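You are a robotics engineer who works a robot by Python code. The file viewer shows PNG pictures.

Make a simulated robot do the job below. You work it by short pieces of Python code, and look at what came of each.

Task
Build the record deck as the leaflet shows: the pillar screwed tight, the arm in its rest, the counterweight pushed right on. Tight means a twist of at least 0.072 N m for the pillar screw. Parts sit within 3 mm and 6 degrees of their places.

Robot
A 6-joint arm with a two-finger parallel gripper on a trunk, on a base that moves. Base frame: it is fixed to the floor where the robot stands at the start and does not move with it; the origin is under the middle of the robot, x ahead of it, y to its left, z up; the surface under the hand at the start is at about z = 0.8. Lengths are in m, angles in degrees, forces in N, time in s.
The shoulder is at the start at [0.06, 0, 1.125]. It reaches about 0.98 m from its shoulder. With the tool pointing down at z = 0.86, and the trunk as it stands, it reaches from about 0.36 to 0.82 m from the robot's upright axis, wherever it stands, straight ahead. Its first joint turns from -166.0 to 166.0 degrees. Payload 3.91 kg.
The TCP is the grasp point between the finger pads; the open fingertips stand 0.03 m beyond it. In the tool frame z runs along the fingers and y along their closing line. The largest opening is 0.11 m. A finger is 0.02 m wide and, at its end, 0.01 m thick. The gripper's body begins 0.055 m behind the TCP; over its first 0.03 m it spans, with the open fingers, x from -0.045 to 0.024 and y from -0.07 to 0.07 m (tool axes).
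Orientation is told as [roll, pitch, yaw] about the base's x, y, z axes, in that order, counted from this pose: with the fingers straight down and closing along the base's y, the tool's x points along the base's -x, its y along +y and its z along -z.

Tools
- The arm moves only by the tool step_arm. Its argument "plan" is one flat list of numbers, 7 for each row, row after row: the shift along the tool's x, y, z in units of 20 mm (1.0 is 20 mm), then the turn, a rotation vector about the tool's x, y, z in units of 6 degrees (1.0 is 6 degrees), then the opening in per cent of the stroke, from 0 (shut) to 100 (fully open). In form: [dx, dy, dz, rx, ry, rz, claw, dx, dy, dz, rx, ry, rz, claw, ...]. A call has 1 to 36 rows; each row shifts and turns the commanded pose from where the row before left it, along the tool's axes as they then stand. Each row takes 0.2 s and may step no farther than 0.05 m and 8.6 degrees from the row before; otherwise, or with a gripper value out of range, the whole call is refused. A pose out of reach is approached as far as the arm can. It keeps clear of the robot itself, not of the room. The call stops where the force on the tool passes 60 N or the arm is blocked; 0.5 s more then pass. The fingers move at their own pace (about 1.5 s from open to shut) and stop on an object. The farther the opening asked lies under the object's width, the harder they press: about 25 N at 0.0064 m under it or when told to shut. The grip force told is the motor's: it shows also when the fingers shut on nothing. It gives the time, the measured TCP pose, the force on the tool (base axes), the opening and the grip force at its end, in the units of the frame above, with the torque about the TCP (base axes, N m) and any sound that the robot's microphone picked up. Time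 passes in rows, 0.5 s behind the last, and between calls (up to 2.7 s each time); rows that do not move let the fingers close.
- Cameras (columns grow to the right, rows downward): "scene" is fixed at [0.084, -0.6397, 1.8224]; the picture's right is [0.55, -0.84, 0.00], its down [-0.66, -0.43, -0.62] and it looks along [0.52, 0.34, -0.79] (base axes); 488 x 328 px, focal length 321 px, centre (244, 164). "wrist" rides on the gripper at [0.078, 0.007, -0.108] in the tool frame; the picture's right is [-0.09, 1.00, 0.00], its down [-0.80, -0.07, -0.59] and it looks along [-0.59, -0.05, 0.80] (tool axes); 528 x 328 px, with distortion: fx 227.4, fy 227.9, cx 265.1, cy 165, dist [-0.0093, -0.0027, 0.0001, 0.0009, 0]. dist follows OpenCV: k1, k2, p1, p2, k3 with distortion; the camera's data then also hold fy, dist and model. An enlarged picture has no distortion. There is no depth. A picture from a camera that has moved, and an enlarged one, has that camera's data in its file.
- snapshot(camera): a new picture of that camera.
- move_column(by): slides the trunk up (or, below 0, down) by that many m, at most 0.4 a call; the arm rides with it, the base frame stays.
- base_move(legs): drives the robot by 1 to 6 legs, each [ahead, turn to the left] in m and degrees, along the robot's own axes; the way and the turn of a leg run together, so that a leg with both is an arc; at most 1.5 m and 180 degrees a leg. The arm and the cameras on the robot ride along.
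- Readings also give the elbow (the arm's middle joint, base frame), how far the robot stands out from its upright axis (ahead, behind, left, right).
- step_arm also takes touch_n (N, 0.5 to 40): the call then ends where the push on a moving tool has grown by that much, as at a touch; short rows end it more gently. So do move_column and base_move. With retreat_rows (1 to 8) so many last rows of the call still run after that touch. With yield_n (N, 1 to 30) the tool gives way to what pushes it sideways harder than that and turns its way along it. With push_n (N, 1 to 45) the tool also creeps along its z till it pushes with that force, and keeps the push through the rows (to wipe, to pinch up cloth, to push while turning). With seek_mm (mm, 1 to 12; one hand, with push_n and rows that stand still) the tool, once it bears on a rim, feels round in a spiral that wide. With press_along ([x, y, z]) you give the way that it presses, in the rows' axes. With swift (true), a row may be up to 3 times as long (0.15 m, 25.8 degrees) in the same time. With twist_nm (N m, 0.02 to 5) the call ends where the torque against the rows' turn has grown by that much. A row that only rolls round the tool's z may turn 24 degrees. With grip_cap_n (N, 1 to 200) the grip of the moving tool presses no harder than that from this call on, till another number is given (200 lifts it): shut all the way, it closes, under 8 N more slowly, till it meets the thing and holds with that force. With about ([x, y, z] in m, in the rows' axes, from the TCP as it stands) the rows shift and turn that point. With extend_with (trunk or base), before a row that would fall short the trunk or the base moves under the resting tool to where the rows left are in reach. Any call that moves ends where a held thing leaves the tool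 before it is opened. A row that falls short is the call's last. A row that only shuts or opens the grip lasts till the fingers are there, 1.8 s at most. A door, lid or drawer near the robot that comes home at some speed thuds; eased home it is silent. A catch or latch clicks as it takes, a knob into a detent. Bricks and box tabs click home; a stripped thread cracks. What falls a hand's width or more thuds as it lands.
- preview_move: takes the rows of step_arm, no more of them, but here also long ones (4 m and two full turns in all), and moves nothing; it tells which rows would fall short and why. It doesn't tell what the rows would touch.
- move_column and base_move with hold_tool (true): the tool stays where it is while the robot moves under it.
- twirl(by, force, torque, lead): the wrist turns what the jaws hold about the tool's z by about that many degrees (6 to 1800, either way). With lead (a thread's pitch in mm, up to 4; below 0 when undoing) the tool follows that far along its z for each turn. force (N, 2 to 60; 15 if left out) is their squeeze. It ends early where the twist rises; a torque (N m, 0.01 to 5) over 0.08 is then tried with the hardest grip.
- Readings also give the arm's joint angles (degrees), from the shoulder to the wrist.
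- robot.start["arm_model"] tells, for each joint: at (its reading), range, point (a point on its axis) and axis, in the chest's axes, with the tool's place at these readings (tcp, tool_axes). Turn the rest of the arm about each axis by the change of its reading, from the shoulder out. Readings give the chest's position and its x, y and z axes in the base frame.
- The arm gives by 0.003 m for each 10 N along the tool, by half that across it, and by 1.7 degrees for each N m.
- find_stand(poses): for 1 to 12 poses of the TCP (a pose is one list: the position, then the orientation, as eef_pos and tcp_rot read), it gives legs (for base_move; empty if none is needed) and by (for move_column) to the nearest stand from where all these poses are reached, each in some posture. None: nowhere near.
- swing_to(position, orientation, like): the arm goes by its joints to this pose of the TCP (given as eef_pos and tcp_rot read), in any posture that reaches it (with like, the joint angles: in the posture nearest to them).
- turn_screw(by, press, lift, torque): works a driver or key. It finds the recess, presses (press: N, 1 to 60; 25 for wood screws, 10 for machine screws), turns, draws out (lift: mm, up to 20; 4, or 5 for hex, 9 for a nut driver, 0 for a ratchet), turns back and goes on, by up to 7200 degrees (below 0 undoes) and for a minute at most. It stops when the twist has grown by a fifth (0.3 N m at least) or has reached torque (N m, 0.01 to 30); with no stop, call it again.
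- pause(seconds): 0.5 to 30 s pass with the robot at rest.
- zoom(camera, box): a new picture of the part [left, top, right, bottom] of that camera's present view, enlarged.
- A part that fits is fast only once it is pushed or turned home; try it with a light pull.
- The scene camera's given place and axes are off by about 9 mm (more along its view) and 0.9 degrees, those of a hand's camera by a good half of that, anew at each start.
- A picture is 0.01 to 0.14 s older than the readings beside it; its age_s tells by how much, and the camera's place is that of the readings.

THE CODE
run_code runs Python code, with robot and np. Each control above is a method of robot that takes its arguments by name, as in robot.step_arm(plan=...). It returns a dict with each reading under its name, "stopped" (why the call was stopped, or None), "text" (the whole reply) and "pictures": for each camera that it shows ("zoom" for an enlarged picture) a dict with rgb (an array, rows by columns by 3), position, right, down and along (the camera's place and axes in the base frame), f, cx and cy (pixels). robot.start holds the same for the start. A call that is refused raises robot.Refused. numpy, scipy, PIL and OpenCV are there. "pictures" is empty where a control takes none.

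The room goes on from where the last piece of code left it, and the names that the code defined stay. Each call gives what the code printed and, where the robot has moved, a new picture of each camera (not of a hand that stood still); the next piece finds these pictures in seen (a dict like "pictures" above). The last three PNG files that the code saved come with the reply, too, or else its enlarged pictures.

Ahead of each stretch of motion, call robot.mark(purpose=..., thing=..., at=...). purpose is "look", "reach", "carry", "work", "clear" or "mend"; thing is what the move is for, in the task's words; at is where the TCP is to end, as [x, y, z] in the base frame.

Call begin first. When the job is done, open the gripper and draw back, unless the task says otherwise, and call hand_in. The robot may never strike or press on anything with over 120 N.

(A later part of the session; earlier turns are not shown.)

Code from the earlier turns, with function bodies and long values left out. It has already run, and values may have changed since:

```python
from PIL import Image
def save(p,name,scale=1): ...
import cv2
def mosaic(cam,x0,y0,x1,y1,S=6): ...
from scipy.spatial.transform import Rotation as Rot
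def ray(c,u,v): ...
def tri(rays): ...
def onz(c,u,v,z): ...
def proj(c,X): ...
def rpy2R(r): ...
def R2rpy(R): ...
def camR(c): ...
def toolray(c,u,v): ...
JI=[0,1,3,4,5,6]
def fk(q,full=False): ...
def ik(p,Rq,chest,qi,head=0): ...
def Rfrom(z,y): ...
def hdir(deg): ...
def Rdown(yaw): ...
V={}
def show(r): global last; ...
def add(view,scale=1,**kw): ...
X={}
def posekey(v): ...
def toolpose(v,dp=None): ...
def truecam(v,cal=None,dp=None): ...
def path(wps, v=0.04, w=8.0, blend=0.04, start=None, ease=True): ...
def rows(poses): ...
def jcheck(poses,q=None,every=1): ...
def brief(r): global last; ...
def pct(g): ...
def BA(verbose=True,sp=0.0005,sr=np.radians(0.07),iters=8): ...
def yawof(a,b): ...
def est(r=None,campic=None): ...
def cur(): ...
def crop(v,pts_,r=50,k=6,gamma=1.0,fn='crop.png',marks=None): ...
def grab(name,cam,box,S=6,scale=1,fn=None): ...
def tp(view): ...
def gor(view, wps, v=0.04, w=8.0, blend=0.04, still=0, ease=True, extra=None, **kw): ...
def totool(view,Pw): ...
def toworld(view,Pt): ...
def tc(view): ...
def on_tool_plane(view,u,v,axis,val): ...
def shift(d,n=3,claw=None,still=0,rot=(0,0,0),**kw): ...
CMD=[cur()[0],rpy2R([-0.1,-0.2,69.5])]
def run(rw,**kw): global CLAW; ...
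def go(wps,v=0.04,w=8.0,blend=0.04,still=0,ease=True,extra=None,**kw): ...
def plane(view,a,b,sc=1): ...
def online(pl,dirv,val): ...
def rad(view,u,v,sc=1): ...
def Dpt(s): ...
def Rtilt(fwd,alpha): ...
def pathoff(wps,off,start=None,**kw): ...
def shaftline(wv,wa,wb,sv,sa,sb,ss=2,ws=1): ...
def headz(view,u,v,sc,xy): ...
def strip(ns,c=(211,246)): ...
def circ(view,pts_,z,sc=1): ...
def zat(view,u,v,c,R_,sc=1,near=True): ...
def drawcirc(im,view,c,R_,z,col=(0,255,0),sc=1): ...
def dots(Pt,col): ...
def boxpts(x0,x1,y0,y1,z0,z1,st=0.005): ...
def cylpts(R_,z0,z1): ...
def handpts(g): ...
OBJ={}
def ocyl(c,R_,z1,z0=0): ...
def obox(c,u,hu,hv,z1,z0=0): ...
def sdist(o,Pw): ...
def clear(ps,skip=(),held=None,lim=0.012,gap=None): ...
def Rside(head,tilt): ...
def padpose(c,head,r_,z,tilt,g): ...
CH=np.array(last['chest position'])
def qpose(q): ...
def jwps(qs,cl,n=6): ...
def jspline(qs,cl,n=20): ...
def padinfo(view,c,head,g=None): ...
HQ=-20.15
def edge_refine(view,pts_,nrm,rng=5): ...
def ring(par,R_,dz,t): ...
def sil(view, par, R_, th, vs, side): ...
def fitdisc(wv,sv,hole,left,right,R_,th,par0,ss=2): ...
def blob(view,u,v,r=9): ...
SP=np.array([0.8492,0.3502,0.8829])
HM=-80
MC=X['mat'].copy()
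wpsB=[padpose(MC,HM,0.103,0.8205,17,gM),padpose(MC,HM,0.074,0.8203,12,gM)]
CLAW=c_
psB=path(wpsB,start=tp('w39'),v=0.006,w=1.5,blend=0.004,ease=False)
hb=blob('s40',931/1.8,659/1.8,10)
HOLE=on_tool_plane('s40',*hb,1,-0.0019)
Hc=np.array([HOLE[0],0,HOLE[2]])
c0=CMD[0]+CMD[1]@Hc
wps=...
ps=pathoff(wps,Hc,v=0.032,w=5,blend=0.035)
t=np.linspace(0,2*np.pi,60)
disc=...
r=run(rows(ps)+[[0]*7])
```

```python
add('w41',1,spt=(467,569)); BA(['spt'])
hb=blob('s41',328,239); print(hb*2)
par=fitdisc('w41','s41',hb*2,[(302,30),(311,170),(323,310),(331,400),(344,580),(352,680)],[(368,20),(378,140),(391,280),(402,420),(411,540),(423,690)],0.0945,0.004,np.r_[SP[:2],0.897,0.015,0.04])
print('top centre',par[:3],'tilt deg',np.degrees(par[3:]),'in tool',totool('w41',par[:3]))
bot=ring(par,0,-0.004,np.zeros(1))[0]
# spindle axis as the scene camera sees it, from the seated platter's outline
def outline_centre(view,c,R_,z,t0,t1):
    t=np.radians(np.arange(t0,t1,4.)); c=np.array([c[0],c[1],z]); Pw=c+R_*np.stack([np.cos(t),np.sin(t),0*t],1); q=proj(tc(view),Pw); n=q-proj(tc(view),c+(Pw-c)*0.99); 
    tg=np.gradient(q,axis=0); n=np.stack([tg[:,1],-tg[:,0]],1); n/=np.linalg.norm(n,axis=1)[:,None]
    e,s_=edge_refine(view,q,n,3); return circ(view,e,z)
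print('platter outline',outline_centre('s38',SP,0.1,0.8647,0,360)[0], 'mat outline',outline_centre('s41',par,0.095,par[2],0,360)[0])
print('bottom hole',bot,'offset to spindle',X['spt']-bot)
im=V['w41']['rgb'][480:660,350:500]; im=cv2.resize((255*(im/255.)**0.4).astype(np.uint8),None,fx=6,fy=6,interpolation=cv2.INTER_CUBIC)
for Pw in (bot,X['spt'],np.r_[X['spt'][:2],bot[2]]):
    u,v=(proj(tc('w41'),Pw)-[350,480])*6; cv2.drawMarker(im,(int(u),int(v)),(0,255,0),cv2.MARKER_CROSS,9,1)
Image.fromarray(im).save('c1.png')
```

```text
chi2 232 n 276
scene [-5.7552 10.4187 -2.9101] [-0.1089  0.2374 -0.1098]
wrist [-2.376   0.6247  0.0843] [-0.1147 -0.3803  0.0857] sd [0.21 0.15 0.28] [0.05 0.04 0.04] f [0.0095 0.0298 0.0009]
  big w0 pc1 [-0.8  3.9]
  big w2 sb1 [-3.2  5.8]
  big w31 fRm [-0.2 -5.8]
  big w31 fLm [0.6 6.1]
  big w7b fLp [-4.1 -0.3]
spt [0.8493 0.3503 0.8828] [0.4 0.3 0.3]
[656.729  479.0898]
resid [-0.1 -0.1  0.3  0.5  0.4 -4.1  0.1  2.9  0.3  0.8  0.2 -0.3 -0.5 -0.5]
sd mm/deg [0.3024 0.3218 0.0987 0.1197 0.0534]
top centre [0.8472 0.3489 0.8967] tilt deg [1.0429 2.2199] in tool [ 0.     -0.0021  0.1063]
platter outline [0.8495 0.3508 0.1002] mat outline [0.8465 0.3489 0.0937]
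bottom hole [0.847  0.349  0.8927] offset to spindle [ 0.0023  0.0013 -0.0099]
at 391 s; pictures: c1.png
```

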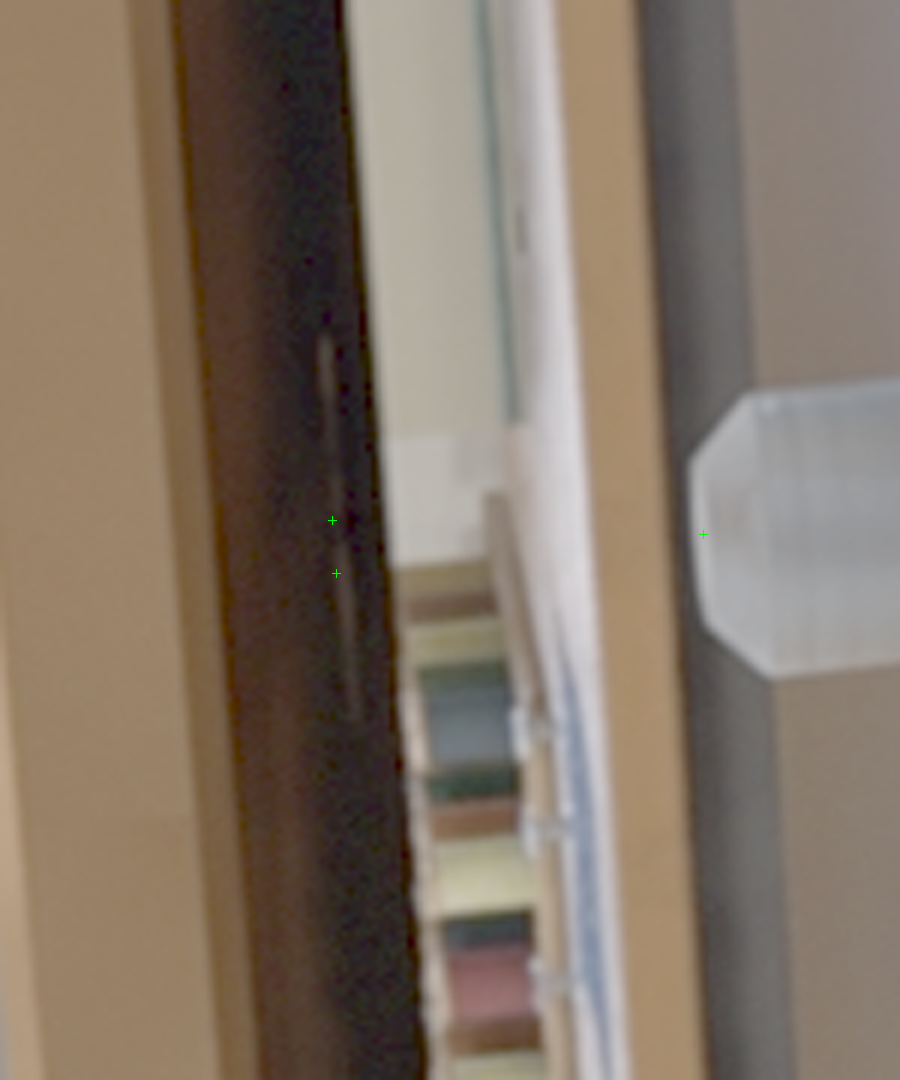

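```python
c0=CMD[0].copy(); dxy=np.array([0.0022,0.0013,0])
ps=path([(c0+dxy+[0,0,-0.006],None,0),(c0+dxy+[0,0,-0.0188],None,0)],start=tuple(CMD),v=0.003,w=1,blend=0.002,ease=False); print(len(ps))
r=run(rows(ps)+[[0]*7]*2,touch_n=4)
grab('w42','wrist',(200,0,400,210),S=5);
grab('s42','scene',(100,45,215,135),S=6,scale=1.6);
```

```text
8
time_s: 393.0 | eef_pos: [0.7497, 0.3869, 0.8843] | tcp_rot: [-88.1, 0.0, 69.6] | wrist_force: [-0.5, -0.5, 0.0] | ft_torque: [0.03, 0.05, -0.02] | finger_gap: 0.0034 | grip_force: 25.4 | joint angles: [-57.0, 69.7, 0.0, 90.9, -101.3, 84.0, 71.0] | joints allow a turn about the tool's z of: [100.0, -240.0] | stopped in row 8: the force on the tool changed by as much as was asked; the commanded pose now lies on the row's line, as far along as the tool got
   meas-cmd mm [-1.1  0.   3.6] deg [-0.2  -0.55 -0.24]
at 393 s; pictures: scene, wrist, w42.png, s42.png
```

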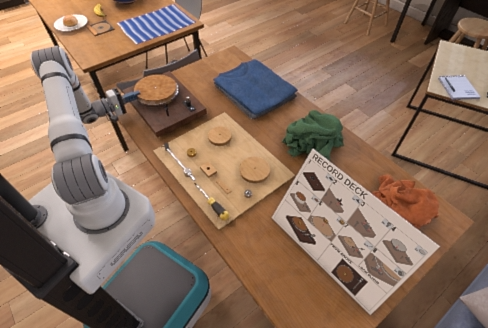

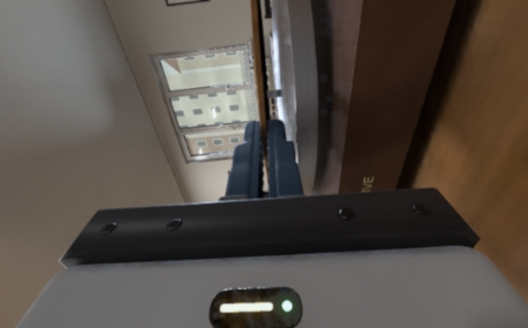

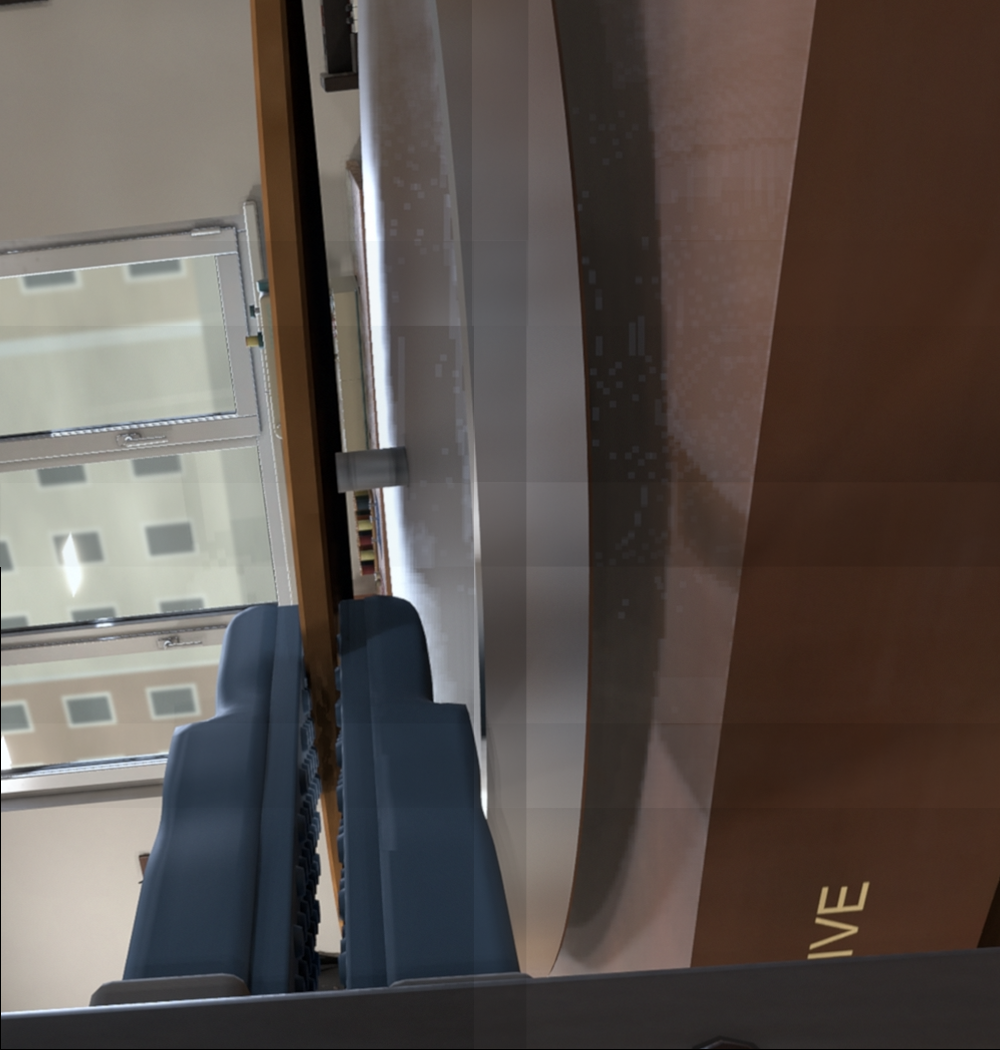

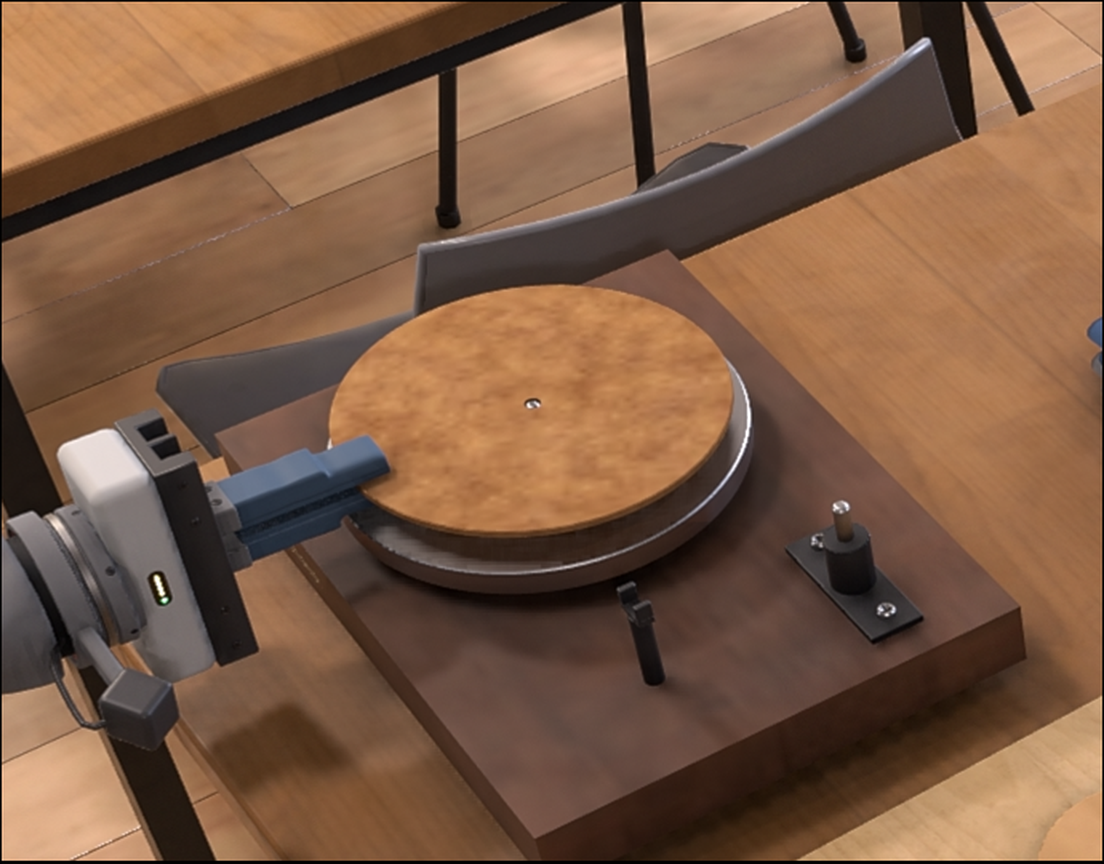

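```python
p,Rq=CMD[0].copy(),CMD[1].copy(); ps=[(p.copy(),Rq.copy(),0)]; axr=hdir(HQ+90)
for t_,z_,g_ in [(0.6,0.0006,0),(0.7,0.0005,0),(0.7,0.0004,0),(0.4,0.0004,0.004),(0,0.0006,0.006),(0,0.0006,0.008)]:
    Rq=Rot.from_rotvec(axr*np.radians(t_)).as_matrix()@Rq; p=p+[0,0,z_]+hdir(HQ)*0.00005; ps.append((p.copy(),Rq.copy(),pct(g_)))
r=run(rows(ps)+[[0]*6+[pct(0.008)]],touch_n=5)
grab('w43','wrist',(200,0,400,210),S=5);
grab('s43','scene',(100,45,215,135),S=6,scale=1.6);
```

```text
time_s: 394.5 | eef_pos: [0.75, 0.388, 0.8874] | tcp_rot: [-85.7, 0.0, 69.5] | wrist_force: [-1.1, 0.7, -0.7] | ft_torque: [0.04, 0.01, 0.0] | finger_gap: 0.0087 | grip_force: 0.1 | joint angles: [-57.0, 68.2, 0.0, 91.7, -100.3, 81.7, 70.2] | joints allow a turn about the tool's z of: [100.0, -240.0]
   meas-cmd mm [-0.1  1.   0.3] deg [-0.17 -0.46 -0.31]
at 395 s; pictures: scene, wrist, w43.png, s43.png
```

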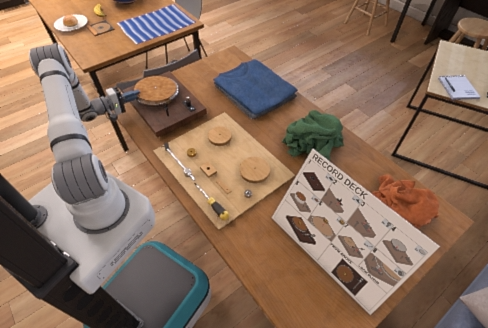

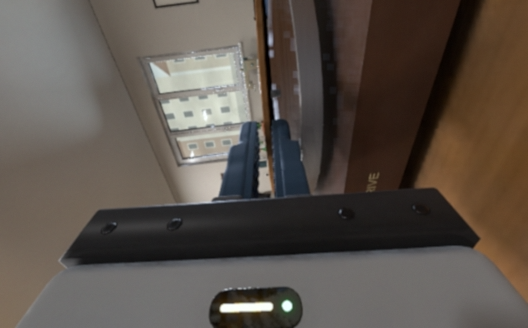

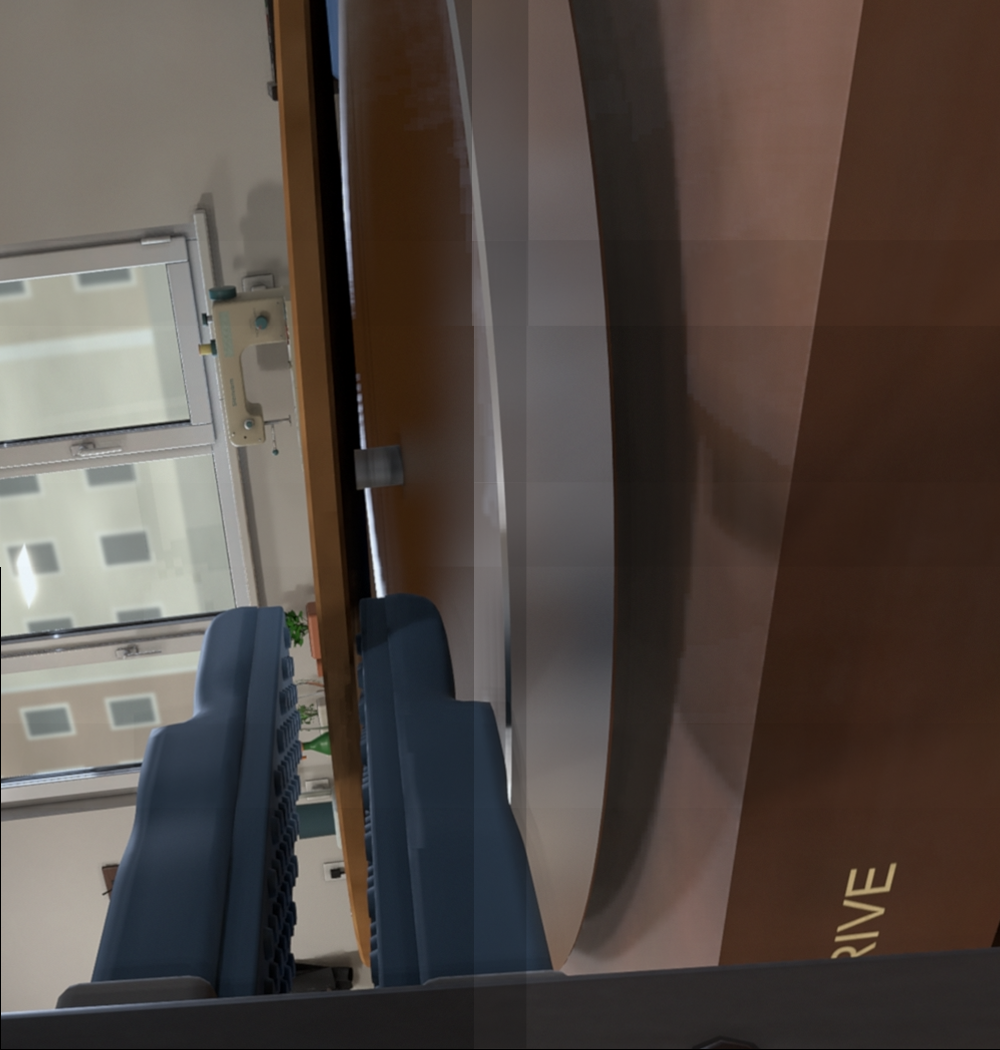

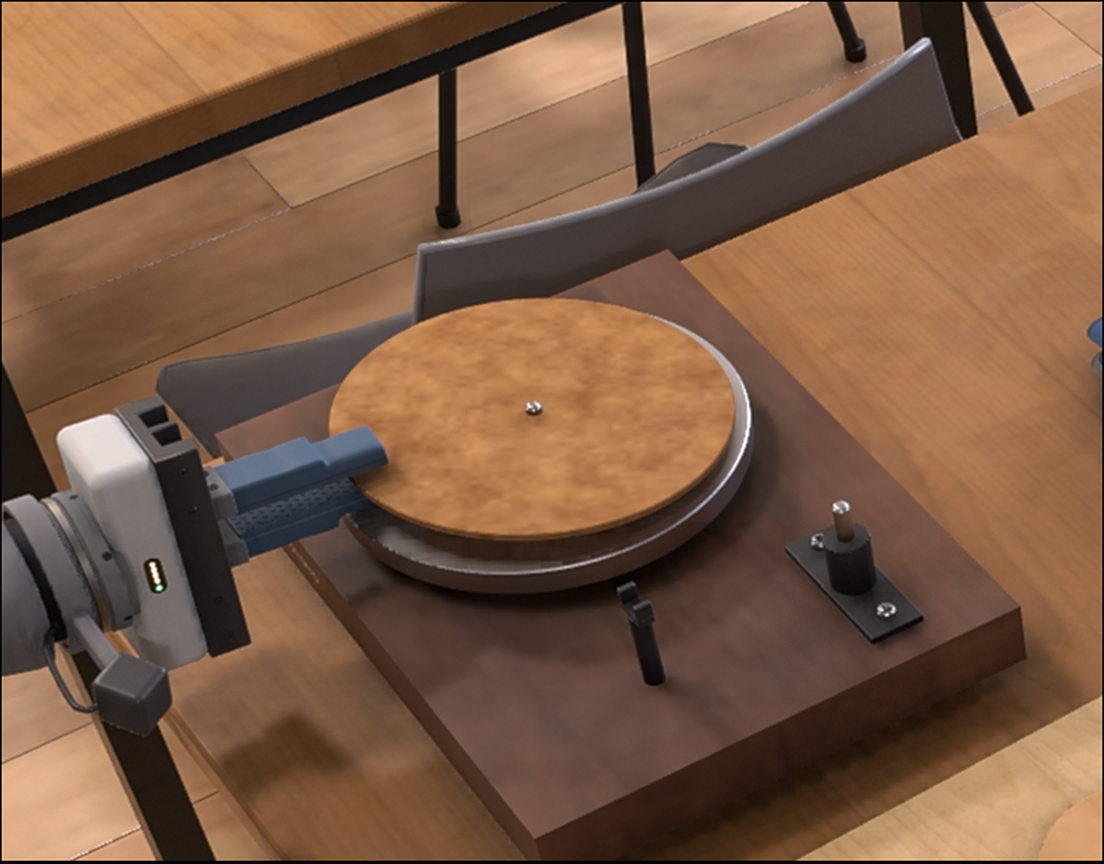

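```python
OBJ['mat']=ocyl(SP,0.095,0.869,0.865)
p,Rq=CMD[0].copy(),CMD[1].copy()
psW=path([(p-hdir(HQ)*0.036,None,pct(0.009))],start=(p,Rq),v=0.006,ease=False)
PK=X['puck'].copy(); YP=-70
qa,_=ik(psW[-1][0],Rq,CH,np.array(last['joint angles'])[JI]); wE=(np.array([PK[0],PK[1],0.875]),Rdown(YP),46)
qb,_=ik(wE[0]+[0,0,0.04],wE[1],CH,[0,30,125,0,25,70]); print(qa,qb)
c_=CLAW; CLAW=pct(0.009)
mid=jspline([qa,[-57,53,100,-86,72,69],[-38,34,114,-45,47,70],[-12,28,123,-10,33,71],qb],[9,20,35,46,46],n=16)
mid[-1]=(wE[0]+[0,0,0.04],wE[1],46)
psA=path(mid+[wE],start=psW[-1][:2],w=8.4,v=0.04,blend=0.03); CLAW=c_; print(len(psW),len(psA)); Q=jcheck(psA,qa); clear(psA,lim=0.03)
for (a,b,c),q in list(zip(psA,Q))[::2]: print(a,b[:,2].round(2),q[:6].round(0))
```

```text
[-60.6787  67.6332  93.5367 -97.0855  82.6384  71.2562] [ -1.1534  30.9748 126.9431  -0.0141  22.086   71.1664]
7 24
q min [-60.8  28.1  93.4 -97.1  16.9  69.    0. ] max [ -1.3  67.6 126.7  -0.   82.6  71.4   0. ] maxstep [4.2 6.1 2.7 5.4 4.8 0.9 0. ] end [ -1.3  36.7 126.4  -0.   16.9  71.3   0. ]
clearances: {('f+', 'plinth'): (25.1, 0), ('f+', 'platter'): (14.5, 0), ('f+', 'mat'): (18.3, 0.5), ('f-', 'platter'): (27.3, 0), ('f-', 'mat'): (26.6, 0), ('f+', 'puck'): (21.8, 23), ('f-', 'puck'): (21.8, 23)}
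[0.716  0.3995 0.8876] [ 0.94 -0.35 -0.08] [-61.  68.  93. -97.  83.  71.]
[0.7231 0.3897 0.9236] [ 0.91 -0.39 -0.17] [-60.  61.  96. -93.  78.  70.]
[0.7279 0.349  0.9658] [ 0.8  -0.47 -0.37] [-56.  51. 101. -83.  69.  69.]
[0.7223 0.3023 0.9746] [ 0.66 -0.52 -0.54] [-51.  44. 105. -72.  62.  69.]
[0.7118 0.26   0.9744] [ 0.49 -0.53 -0.69] [-47.  39. 109. -61.  56.  69.]
[0.6998 0.2222 0.9702] [ 0.33 -0.49 -0.81] [-41.  36. 112. -50.  50.  70.]
[0.6891 0.1862 0.9649] [ 0.19 -0.42 -0.89] [-35.  33. 115. -40.  45.  70.]
[0.6825 0.1497 0.9626] [ 0.07 -0.34 -0.94] [-28.  31. 118. -30.  42.  70.]
[0.6785 0.1134 0.9601] [-0.01 -0.24 -0.97] [-21.  29. 120. -21.  38.  71.]
[0.6762 0.0758 0.9533] [-0.04 -0.13 -0.99] [-14.  28. 122. -12.  34.  71.]
[0.6744 0.0322 0.9314] [-0.02 -0.03 -1.  ] [ -5.  29. 125.  -4.  27.  71.]
[0.6725 0.0081 0.8878] [ 0.  0. -1.] [ -1.  35. 127.  -0.  19.  71.]
at 395 s; pictures: none, as the robot has not moved
```

```python
robot.mark(purpose='clear',thing='mat',at=psW[-1][0].tolist())
r=run(rows(psW))
grab('w44','wrist',(200,0,400,210),S=5);
grab('s44','scene',(100,45,215,135),S=6,scale=1.6);
```

```text
time_s: 396.1 | eef_pos: [0.7161, 0.399, 0.8879] | tcp_rot: [-85.7, 0.1, 69.5] | wrist_force: [-0.1, 0.4, 0.6] | ft_torque: [-0.01, -0.01, 0.02] | finger_gap: 0.0087 | grip_force: 0.1 | joint angles: [-60.7, 67.9, 0.0, 93.2, -96.9, 83.1, 71.1] | joints allow a turn about the tool's z of: [100.0, -240.0]
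   meas-cmd mm [-0.3 -0.6 -0.2] deg [-0.23 -0.33 -0.27]
at 396 s; pictures: scene, wrist, w44.png, s44.png
```

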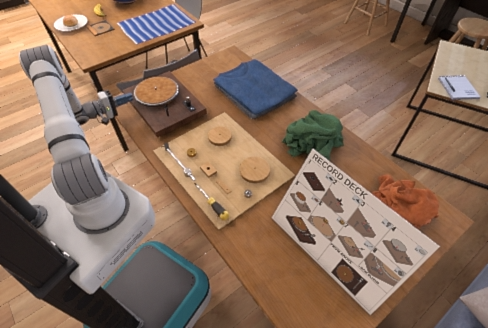

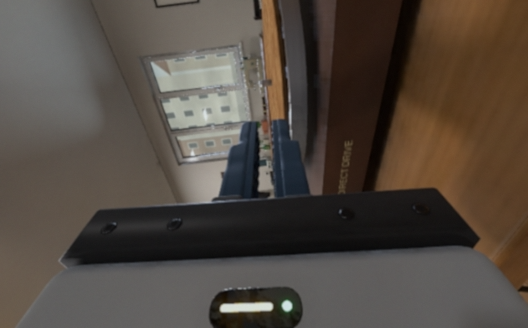

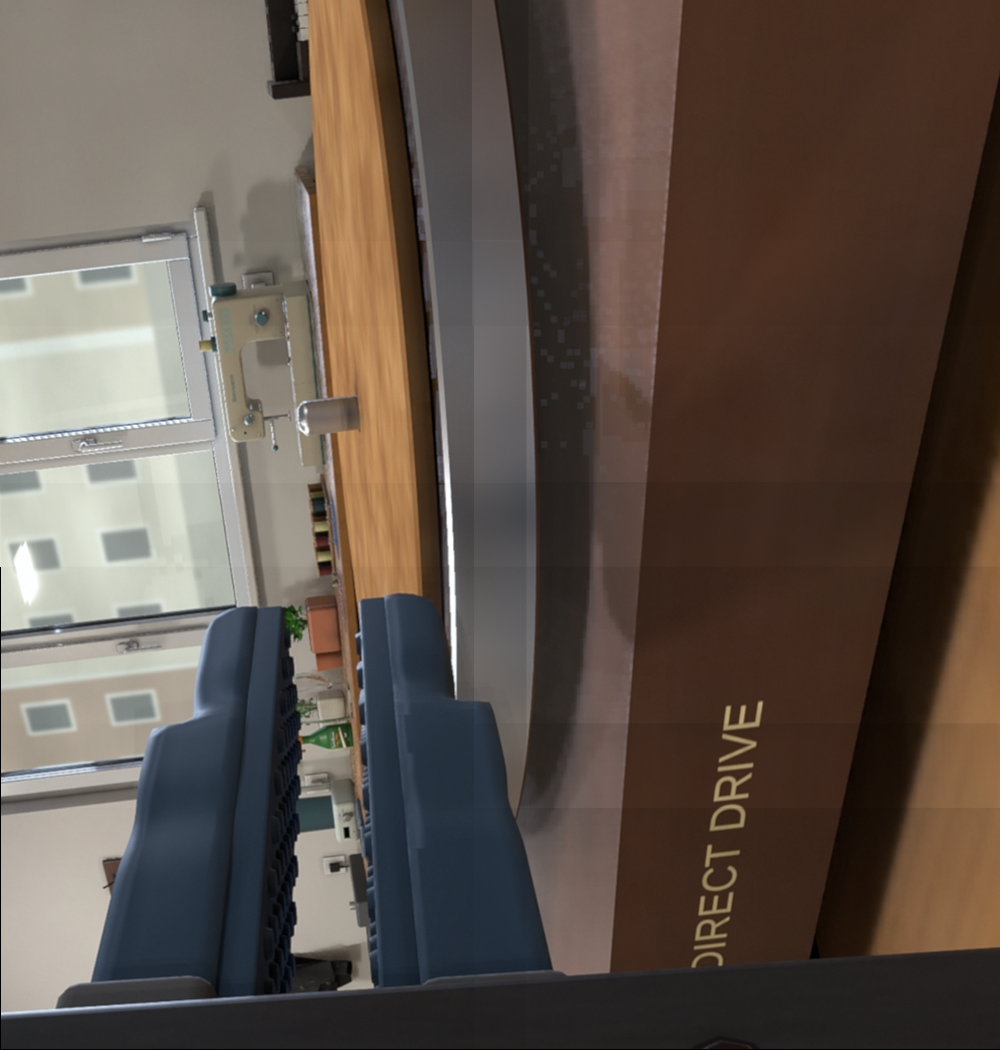

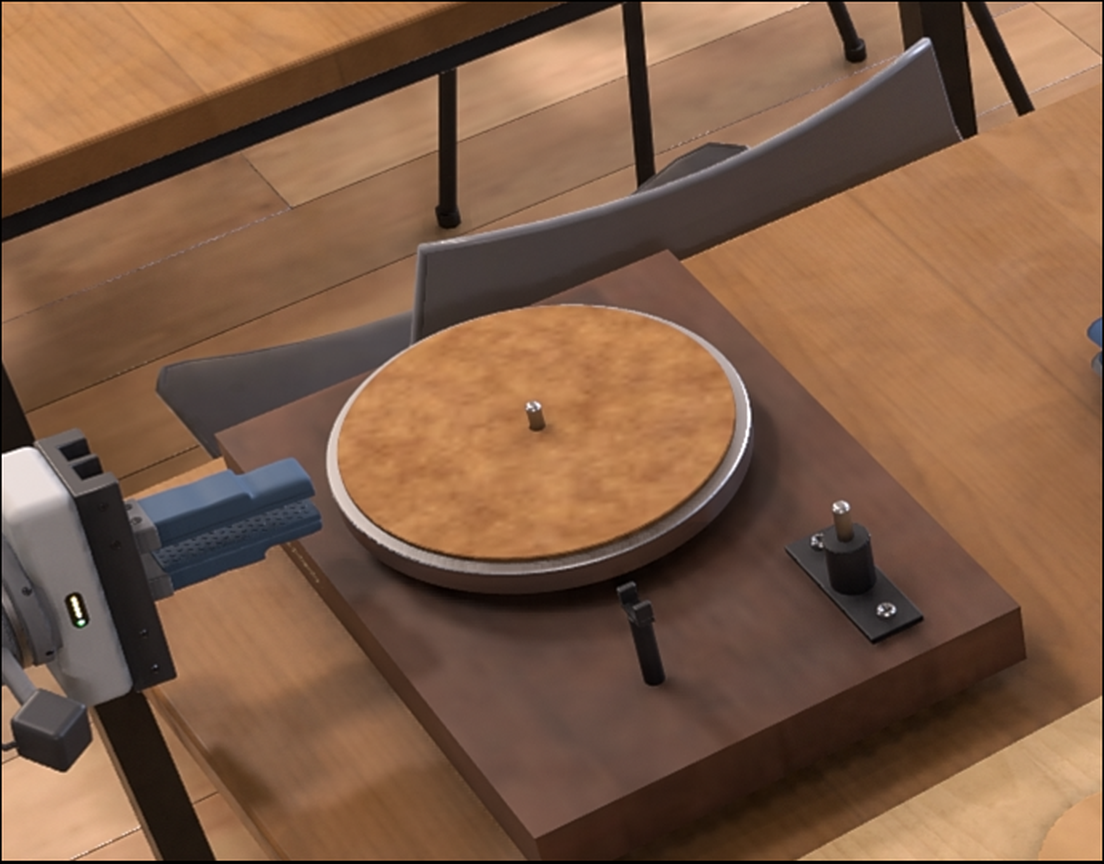

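```python
g=np.array([PK[0],PK[1],0.8412])
psA=path(mid+[(g+[0,0,0.02],Rdown(YP),46),(g,None,44)],start=tuple(CMD),w=8.4,v=0.035,blend=0.02); print(len(psA))
robot.mark(purpose='reach',thing='brass puck',at=g.tolist())
r=run(rows(psA))
grab('w45','wrist',(190,70,340,205),S=6);
```

```text
25
time_s: 401.4 | eef_pos: [0.6725, 0.0084, 0.8416] | tcp_rot: [0.4, 0.0, -70.1] | wrist_force: [-0.1, -0.6, 0.7] | ft_torque: [-0.02, 0.0, 0.01] | finger_gap: 0.0485 | grip_force: 0.0 | joint angles: [-1.1, 41.6, 0.0, 125.8, 0.5, 12.2, 70.6] | joints allow a turn about the tool's z of: [100.0, -240.0]
   meas-cmd mm [-0.1 -0.1  0. ] deg [ 0.13 -0.39 -0.04]
at 401 s; pictures: scene, wrist, w45.png
```

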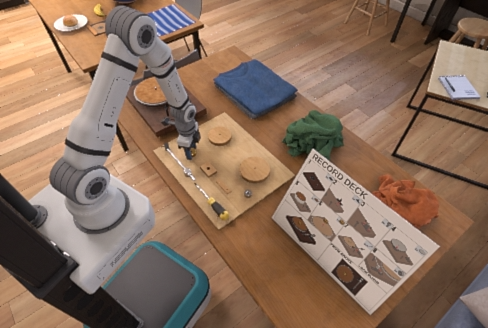

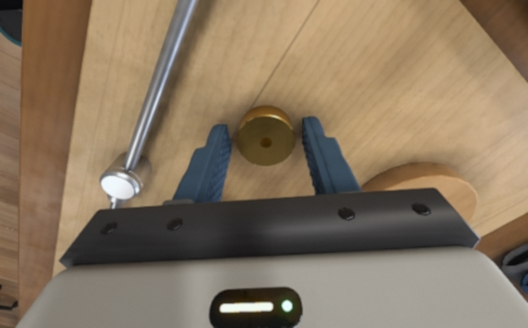

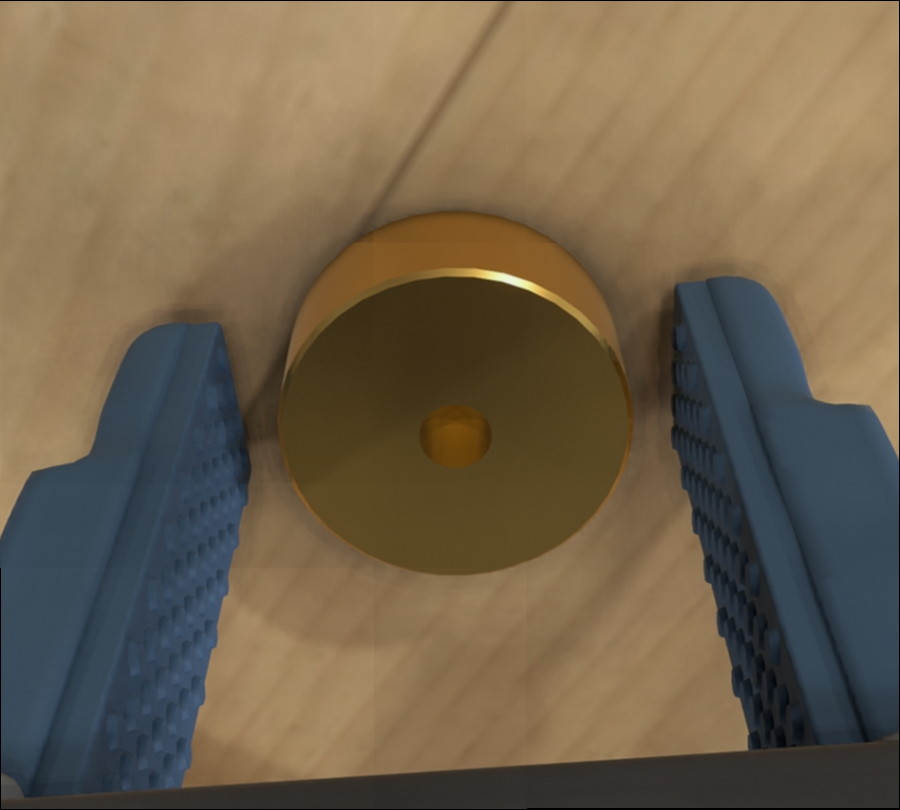

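```python
print(CMD, CLAW)
print({k:OBJ[k] for k in ('platter','mat','spindle','rest','pillar','pstand','mstand','shirts','leaflet')})
print(last['text'])
Image.fromarray(seen['scene']['rgb']).resize((976,656),Image.BICUBIC).save('s.png')
Image.fromarray(seen['wrist']['rgb']).resize((1056,656),Image.BICUBIC).save('w.png')
```

```text
[array([0.6725, 0.008 , 0.8412]), array([[-0.3419,  0.9397,  0.0013],
       [ 0.9397,  0.3419,  0.0004],
       [-0.    ,  0.0014, -1.    ]])] 44.0
{'platter': ('c', array([0.8493, 0.3504]), 0.1, 0.853, 0.865), 'mat': ('c', array([0.8492, 0.3502]), 0.095, 0.865, 0.869), 'spindle': ('c', array([0.8493, 0.3501]), 0.0035, 0, 0.883), 'rest': ('c', array([0.7649, 0.2083]), 0.011, 0, 0.895), 'pillar': ('c', array([0.8631, 0.1719]), 0.011, 0, 0.894), 'pstand': ('c', array([ 0.8105, -0.035 ]), 0.05, 0, 0.833), 'mstand': ('c', array([ 0.7399, -0.2536]), 0.05, 0, 0.827), 'shirts': ('b', array([1.11, 0.03]), array([ 0.9848, -0.1736]), 0.16, 0.16, 0, 0.85), 'leaflet': ('b', array([ 0.6802, -0.6604]), array([ 0.9518, -0.3067]), 0.14, 0.22, 0, 1.08)}
time_s: 401.4
eef_pos: [0.6725, 0.0084, 0.8416]
tcp_rot: [0.4, 0.0, -70.1]
wrist_force: [-0.1, -0.6, 0.7]
ft_torque: [-0.02, 0.0, 0.01]
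finger_gap: 0.0485
grip_force: 0.0
joint angles: [-1.1, 41.6, 0.0, 125.8, 0.5, 12.2, 70.6]
elbow: [0.5527, 0.0037, 1.4]
joints allow a turn about the tool's z of: [100.0, -240.0]
trunk travel left (down, up): [-0.55, 0.06]
robot x, y, heading: [0.1984, 0.0006, -0.1]
stands out: [0.533, 0.26, 0.263, 0.263]
chest position: [0.1996, -0.0008, 1.1246]
chest axes: [[1.0, 0.0, -0.0001], [0.0, 1.0, 0.0], [0.0001, 0.0, 1.0]]
at 401 s; pictures: s.png, w.png
```

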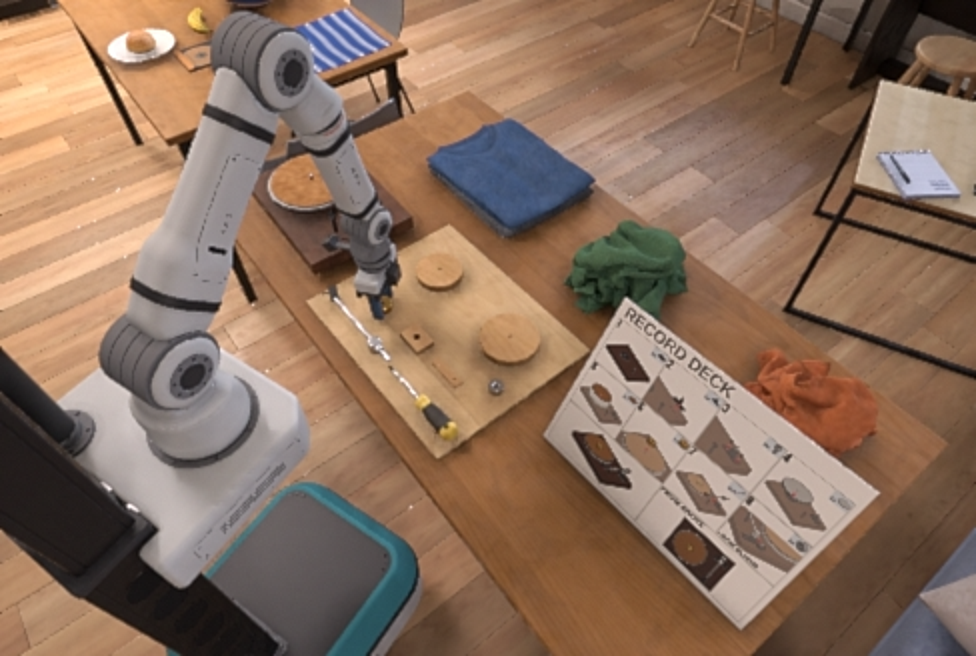

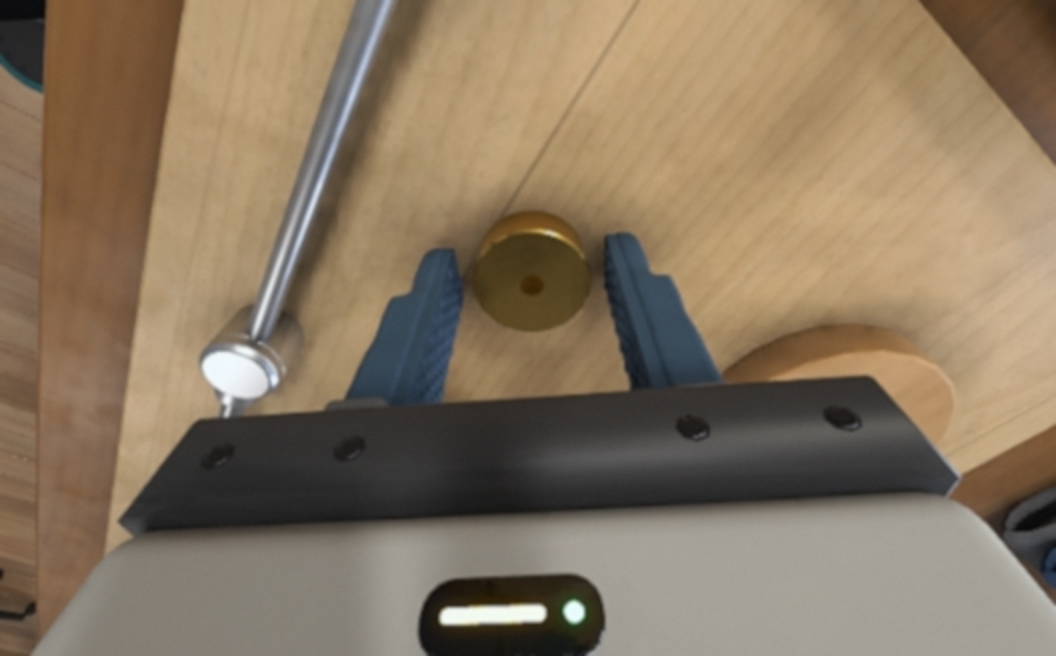

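```python
robot.mark(purpose="reach",thing="brass puck",at=[0.6725,0.0084,0.8416])
r=run([[0]*6+[0]])
grab('w46','wrist',(190,70,340,205))
print(V['w46']['rgb'].shape)
```

```text
time_s: 402.2 | eef_pos: [0.6728, 0.008, 0.842] | tcp_rot: [0.4, 0.0, -70.1] | wrist_force: [0.3, 0.0, 0.9] | mean force: [-0.09, -0.02, 0.33] | ft_torque: [-0.01, 0.0, 0.01] | finger_gap: 0.0373 | grip_force: 25.3 | joint angles: [-1.1, 41.5, 0.0, 125.8, 0.5, 12.4, 70.7] | joints allow a turn about the tool's z of: [100.0, -240.0]
   meas-cmd mm [-0.  -0.3  0.5] deg [ 0.1  -0.26 -0.09]
(810, 900, 3)
at 402 s; pictures: scene, wrist, w46.png
```

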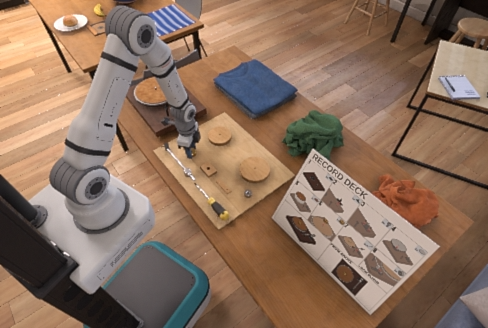

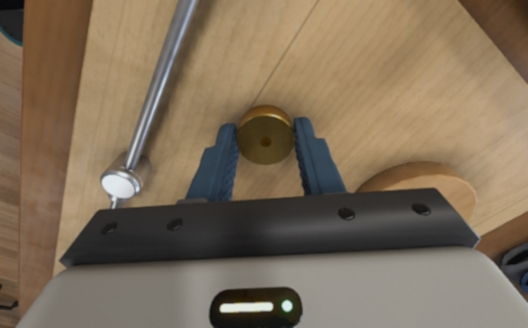

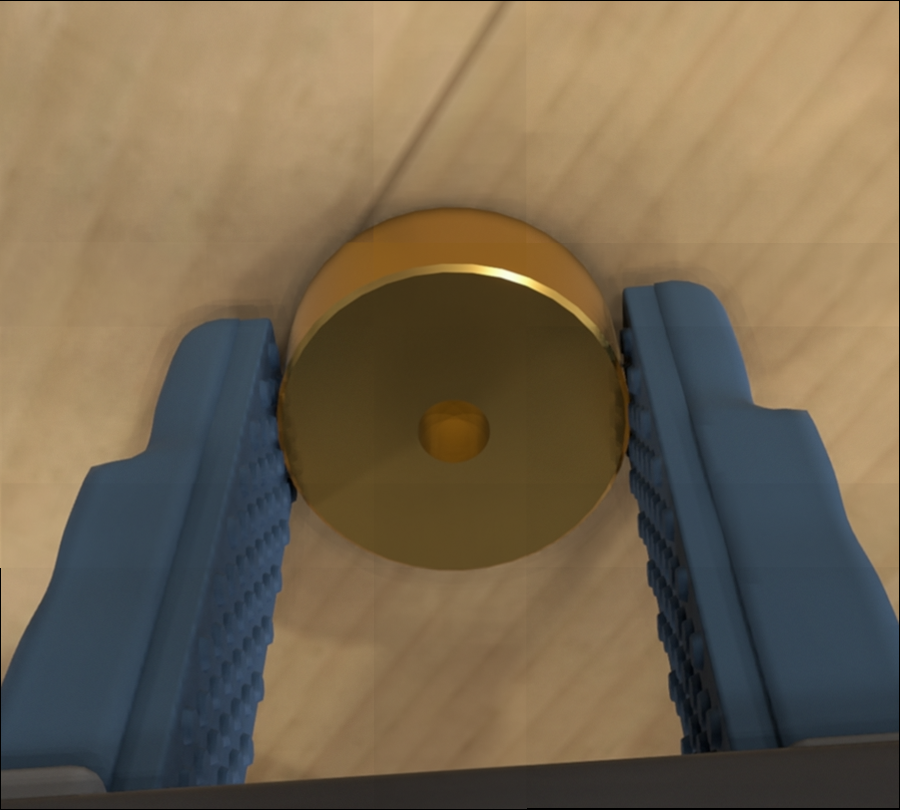

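```python
p,Rq=tp('w46'); print(p,R2rpy(Rq))
for zt in (0.016,0.017,0.018,0.019):
    c=on_tool_plane('w46',454,431.5,2,zt); l=on_tool_plane('w46',278.5,420,2,zt+0.001); r_=on_tool_plane('w46',630,405,2,zt+0.001); f=on_tool_plane('w46',454,264,2,zt+0.001); b=on_tool_plane('w46',454,570,2,zt+0.0005)
    print(zt,c*1e3,l*1e3,r_*1e3,f*1e3,b*1e3, 'base front',on_tool_plane('w46',454,207,2,0.035)*1e3)
print(totool('w46',X['puck']), X['spt'])
SP=X['spt']
ps=path([(CMD[0]+[0.005,0.01,0.10],None,None),(np.r_[SP[:2],0.97],Rdown(-70),None)],v=0.045,w=8,blend=0.05,start=tuple(CMD))
Q=jcheck(ps); print(len(ps))
th=np.linspace(0,2*np.pi,16); held=np.c_[0.019*np.cos(th),0.019*np.sin(th),0*th+0.035]
clear(ps,skip=('puck',),held=held,gap=0.037,lim=0.03)
```

```text
[0.6725 0.0077 0.8418] [  0.3595   0.0052 -70.094 ]
0.016 [ 1.4901  0.2656 16.    ] [  3.9963 -18.1539  17.    ] [ 2.4175 18.9005 17.    ] [19.848   1.9452 17.    ] [-17.0152  -1.4276  16.5   ] base front [18.5032  1.8201 35.    ]
0.017 [ 0.8962  0.2112 17.    ] [  3.4272 -18.3549  18.    ] [ 1.8357 18.9952 18.    ] [19.4054  1.9046 18.    ] [-17.7549  -1.4954  17.5   ] base front [18.5032  1.8201 35.    ]
0.018 [ 0.3024  0.1567 18.    ] [  2.8581 -18.5559  19.    ] [ 1.254  19.0898 19.    ] [18.9628  1.864  19.    ] [-18.4947  -1.5632  18.5   ] base front [18.5032  1.8201 35.    ]
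0.019 [-0.2915  0.1023 19.    ] [  2.2889 -18.7569  20.    ] [ 0.6723 19.1845 20.    ] [18.5201  1.8234 20.    ] [-19.2344  -1.631   19.5   ] base front [18.5032  1.8201 35.    ]
[0.0003 0.     0.0177] [0.8493 0.3503 0.8828]
q min [-30.9  29.1  65.7  -0.   12.7  71.1   0. ] max [ -1.3  54.3 126.3   0.2  60.  100.8   0. ] maxstep [4.3 4.8 9.2 0.  5.5 4.3 0. ] end [-30.9  54.3  65.7  -0.   60.  100.8   0. ]
14
clearances: {('f+', 'table'): (10.5, 0), ('f+', 'board'): (4.2, 0), ('f-', 'table'): (10.4, 0), ('f-', 'board'): (4.1, 0), ('held', 'table'): (5.4, 0), ('held', 'board'): (-0.9, 0), ('held', 'rest'): (25.2, 7.5)}
at 402 s; pictures: none, as the robot has not moved
```

```python
robot.mark(purpose="carry",thing="brass puck onto the spindle",at=[float(SP[0]),float(SP[1]),0.904])
r=go([(CMD[0]+[0.002,0.004,0.115],None,None),(np.r_[SP[:2],0.972],Rdown(-70),None)],v=0.042,w=8,blend=0.06)
grab('w47','wrist',(190,50,340,185))
grab('s47','scene',(100,45,215,135))
```

```text
time_s: 405.6 | eef_pos: [0.85, 0.352, 0.9717] | tcp_rot: [0.2, -0.2, -70.1] | wrist_force: [-0.8, -0.3, -2.2] | ft_torque: [0.02, 0.05, 0.02] | finger_gap: 0.0373 | grip_force: 25.0 | joint angles: [-30.9, 54.1, 0.0, 65.8, -0.3, 59.9, 101.1] | joints allow a turn about the tool's z of: [70.0, -270.0]
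   meas-cmd mm [ 0.3  1.2 -0.2] deg [-0.12 -0.28 -0.07]
at 406 s; pictures: scene, wrist, w47.png, s47.png
```

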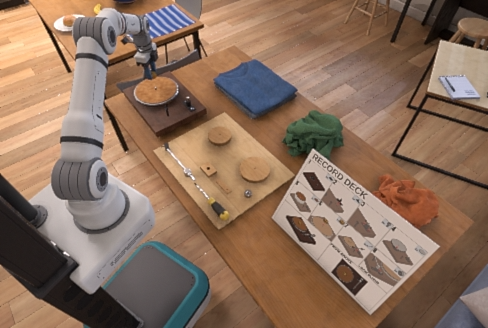

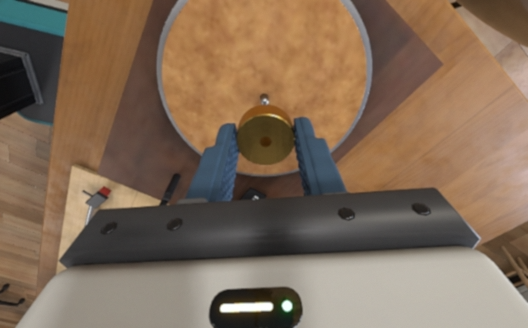

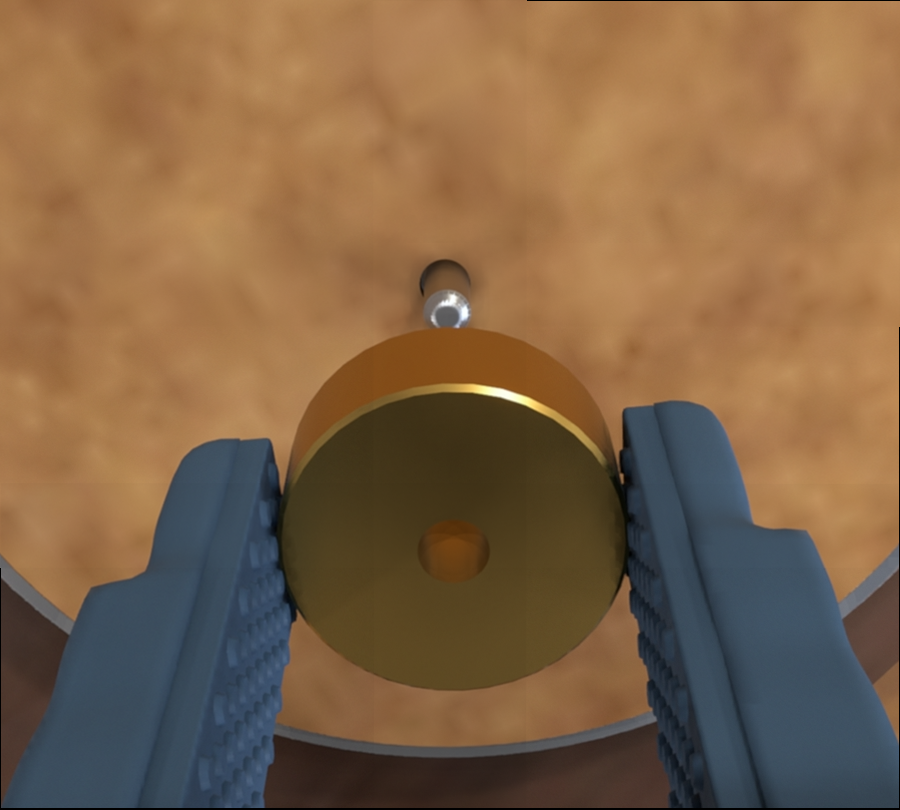

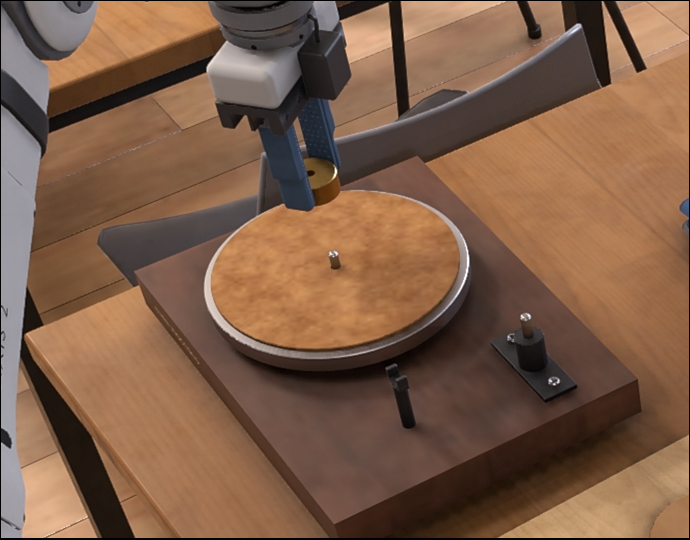

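```python
crop('w47',[(447,305),(454,551)],r=50,k=6)
p,Rq=tp('w47'); print(p,R2rpy(Rq),est()[0],CMD[0])
s=onz(tc('w47'),447,316.5,0.8828); print(s,SP, proj(tc('w47'),SP), proj(tc('s47'),SP))
print(on_tool_plane('w47',454,551,2,0.018))
print('puck bottom',toworld('w47',[0.0002,0.0002,0.035]))
```

```text
[0.8496 0.3515 0.9718] [  0.2203  -0.2045 -70.0752] [0.8496 0.3515 0.9718] [0.8494 0.3508 0.9719]
[0.8495 0.3498 0.8828] [0.8493 0.3503 0.8828] [446.7375 313.2804] [332.809  252.2156]
[0.0004 0.0002 0.018 ]
puck bottom [0.8499 0.3517 0.9368]
at 406 s; pictures: crop.png
```

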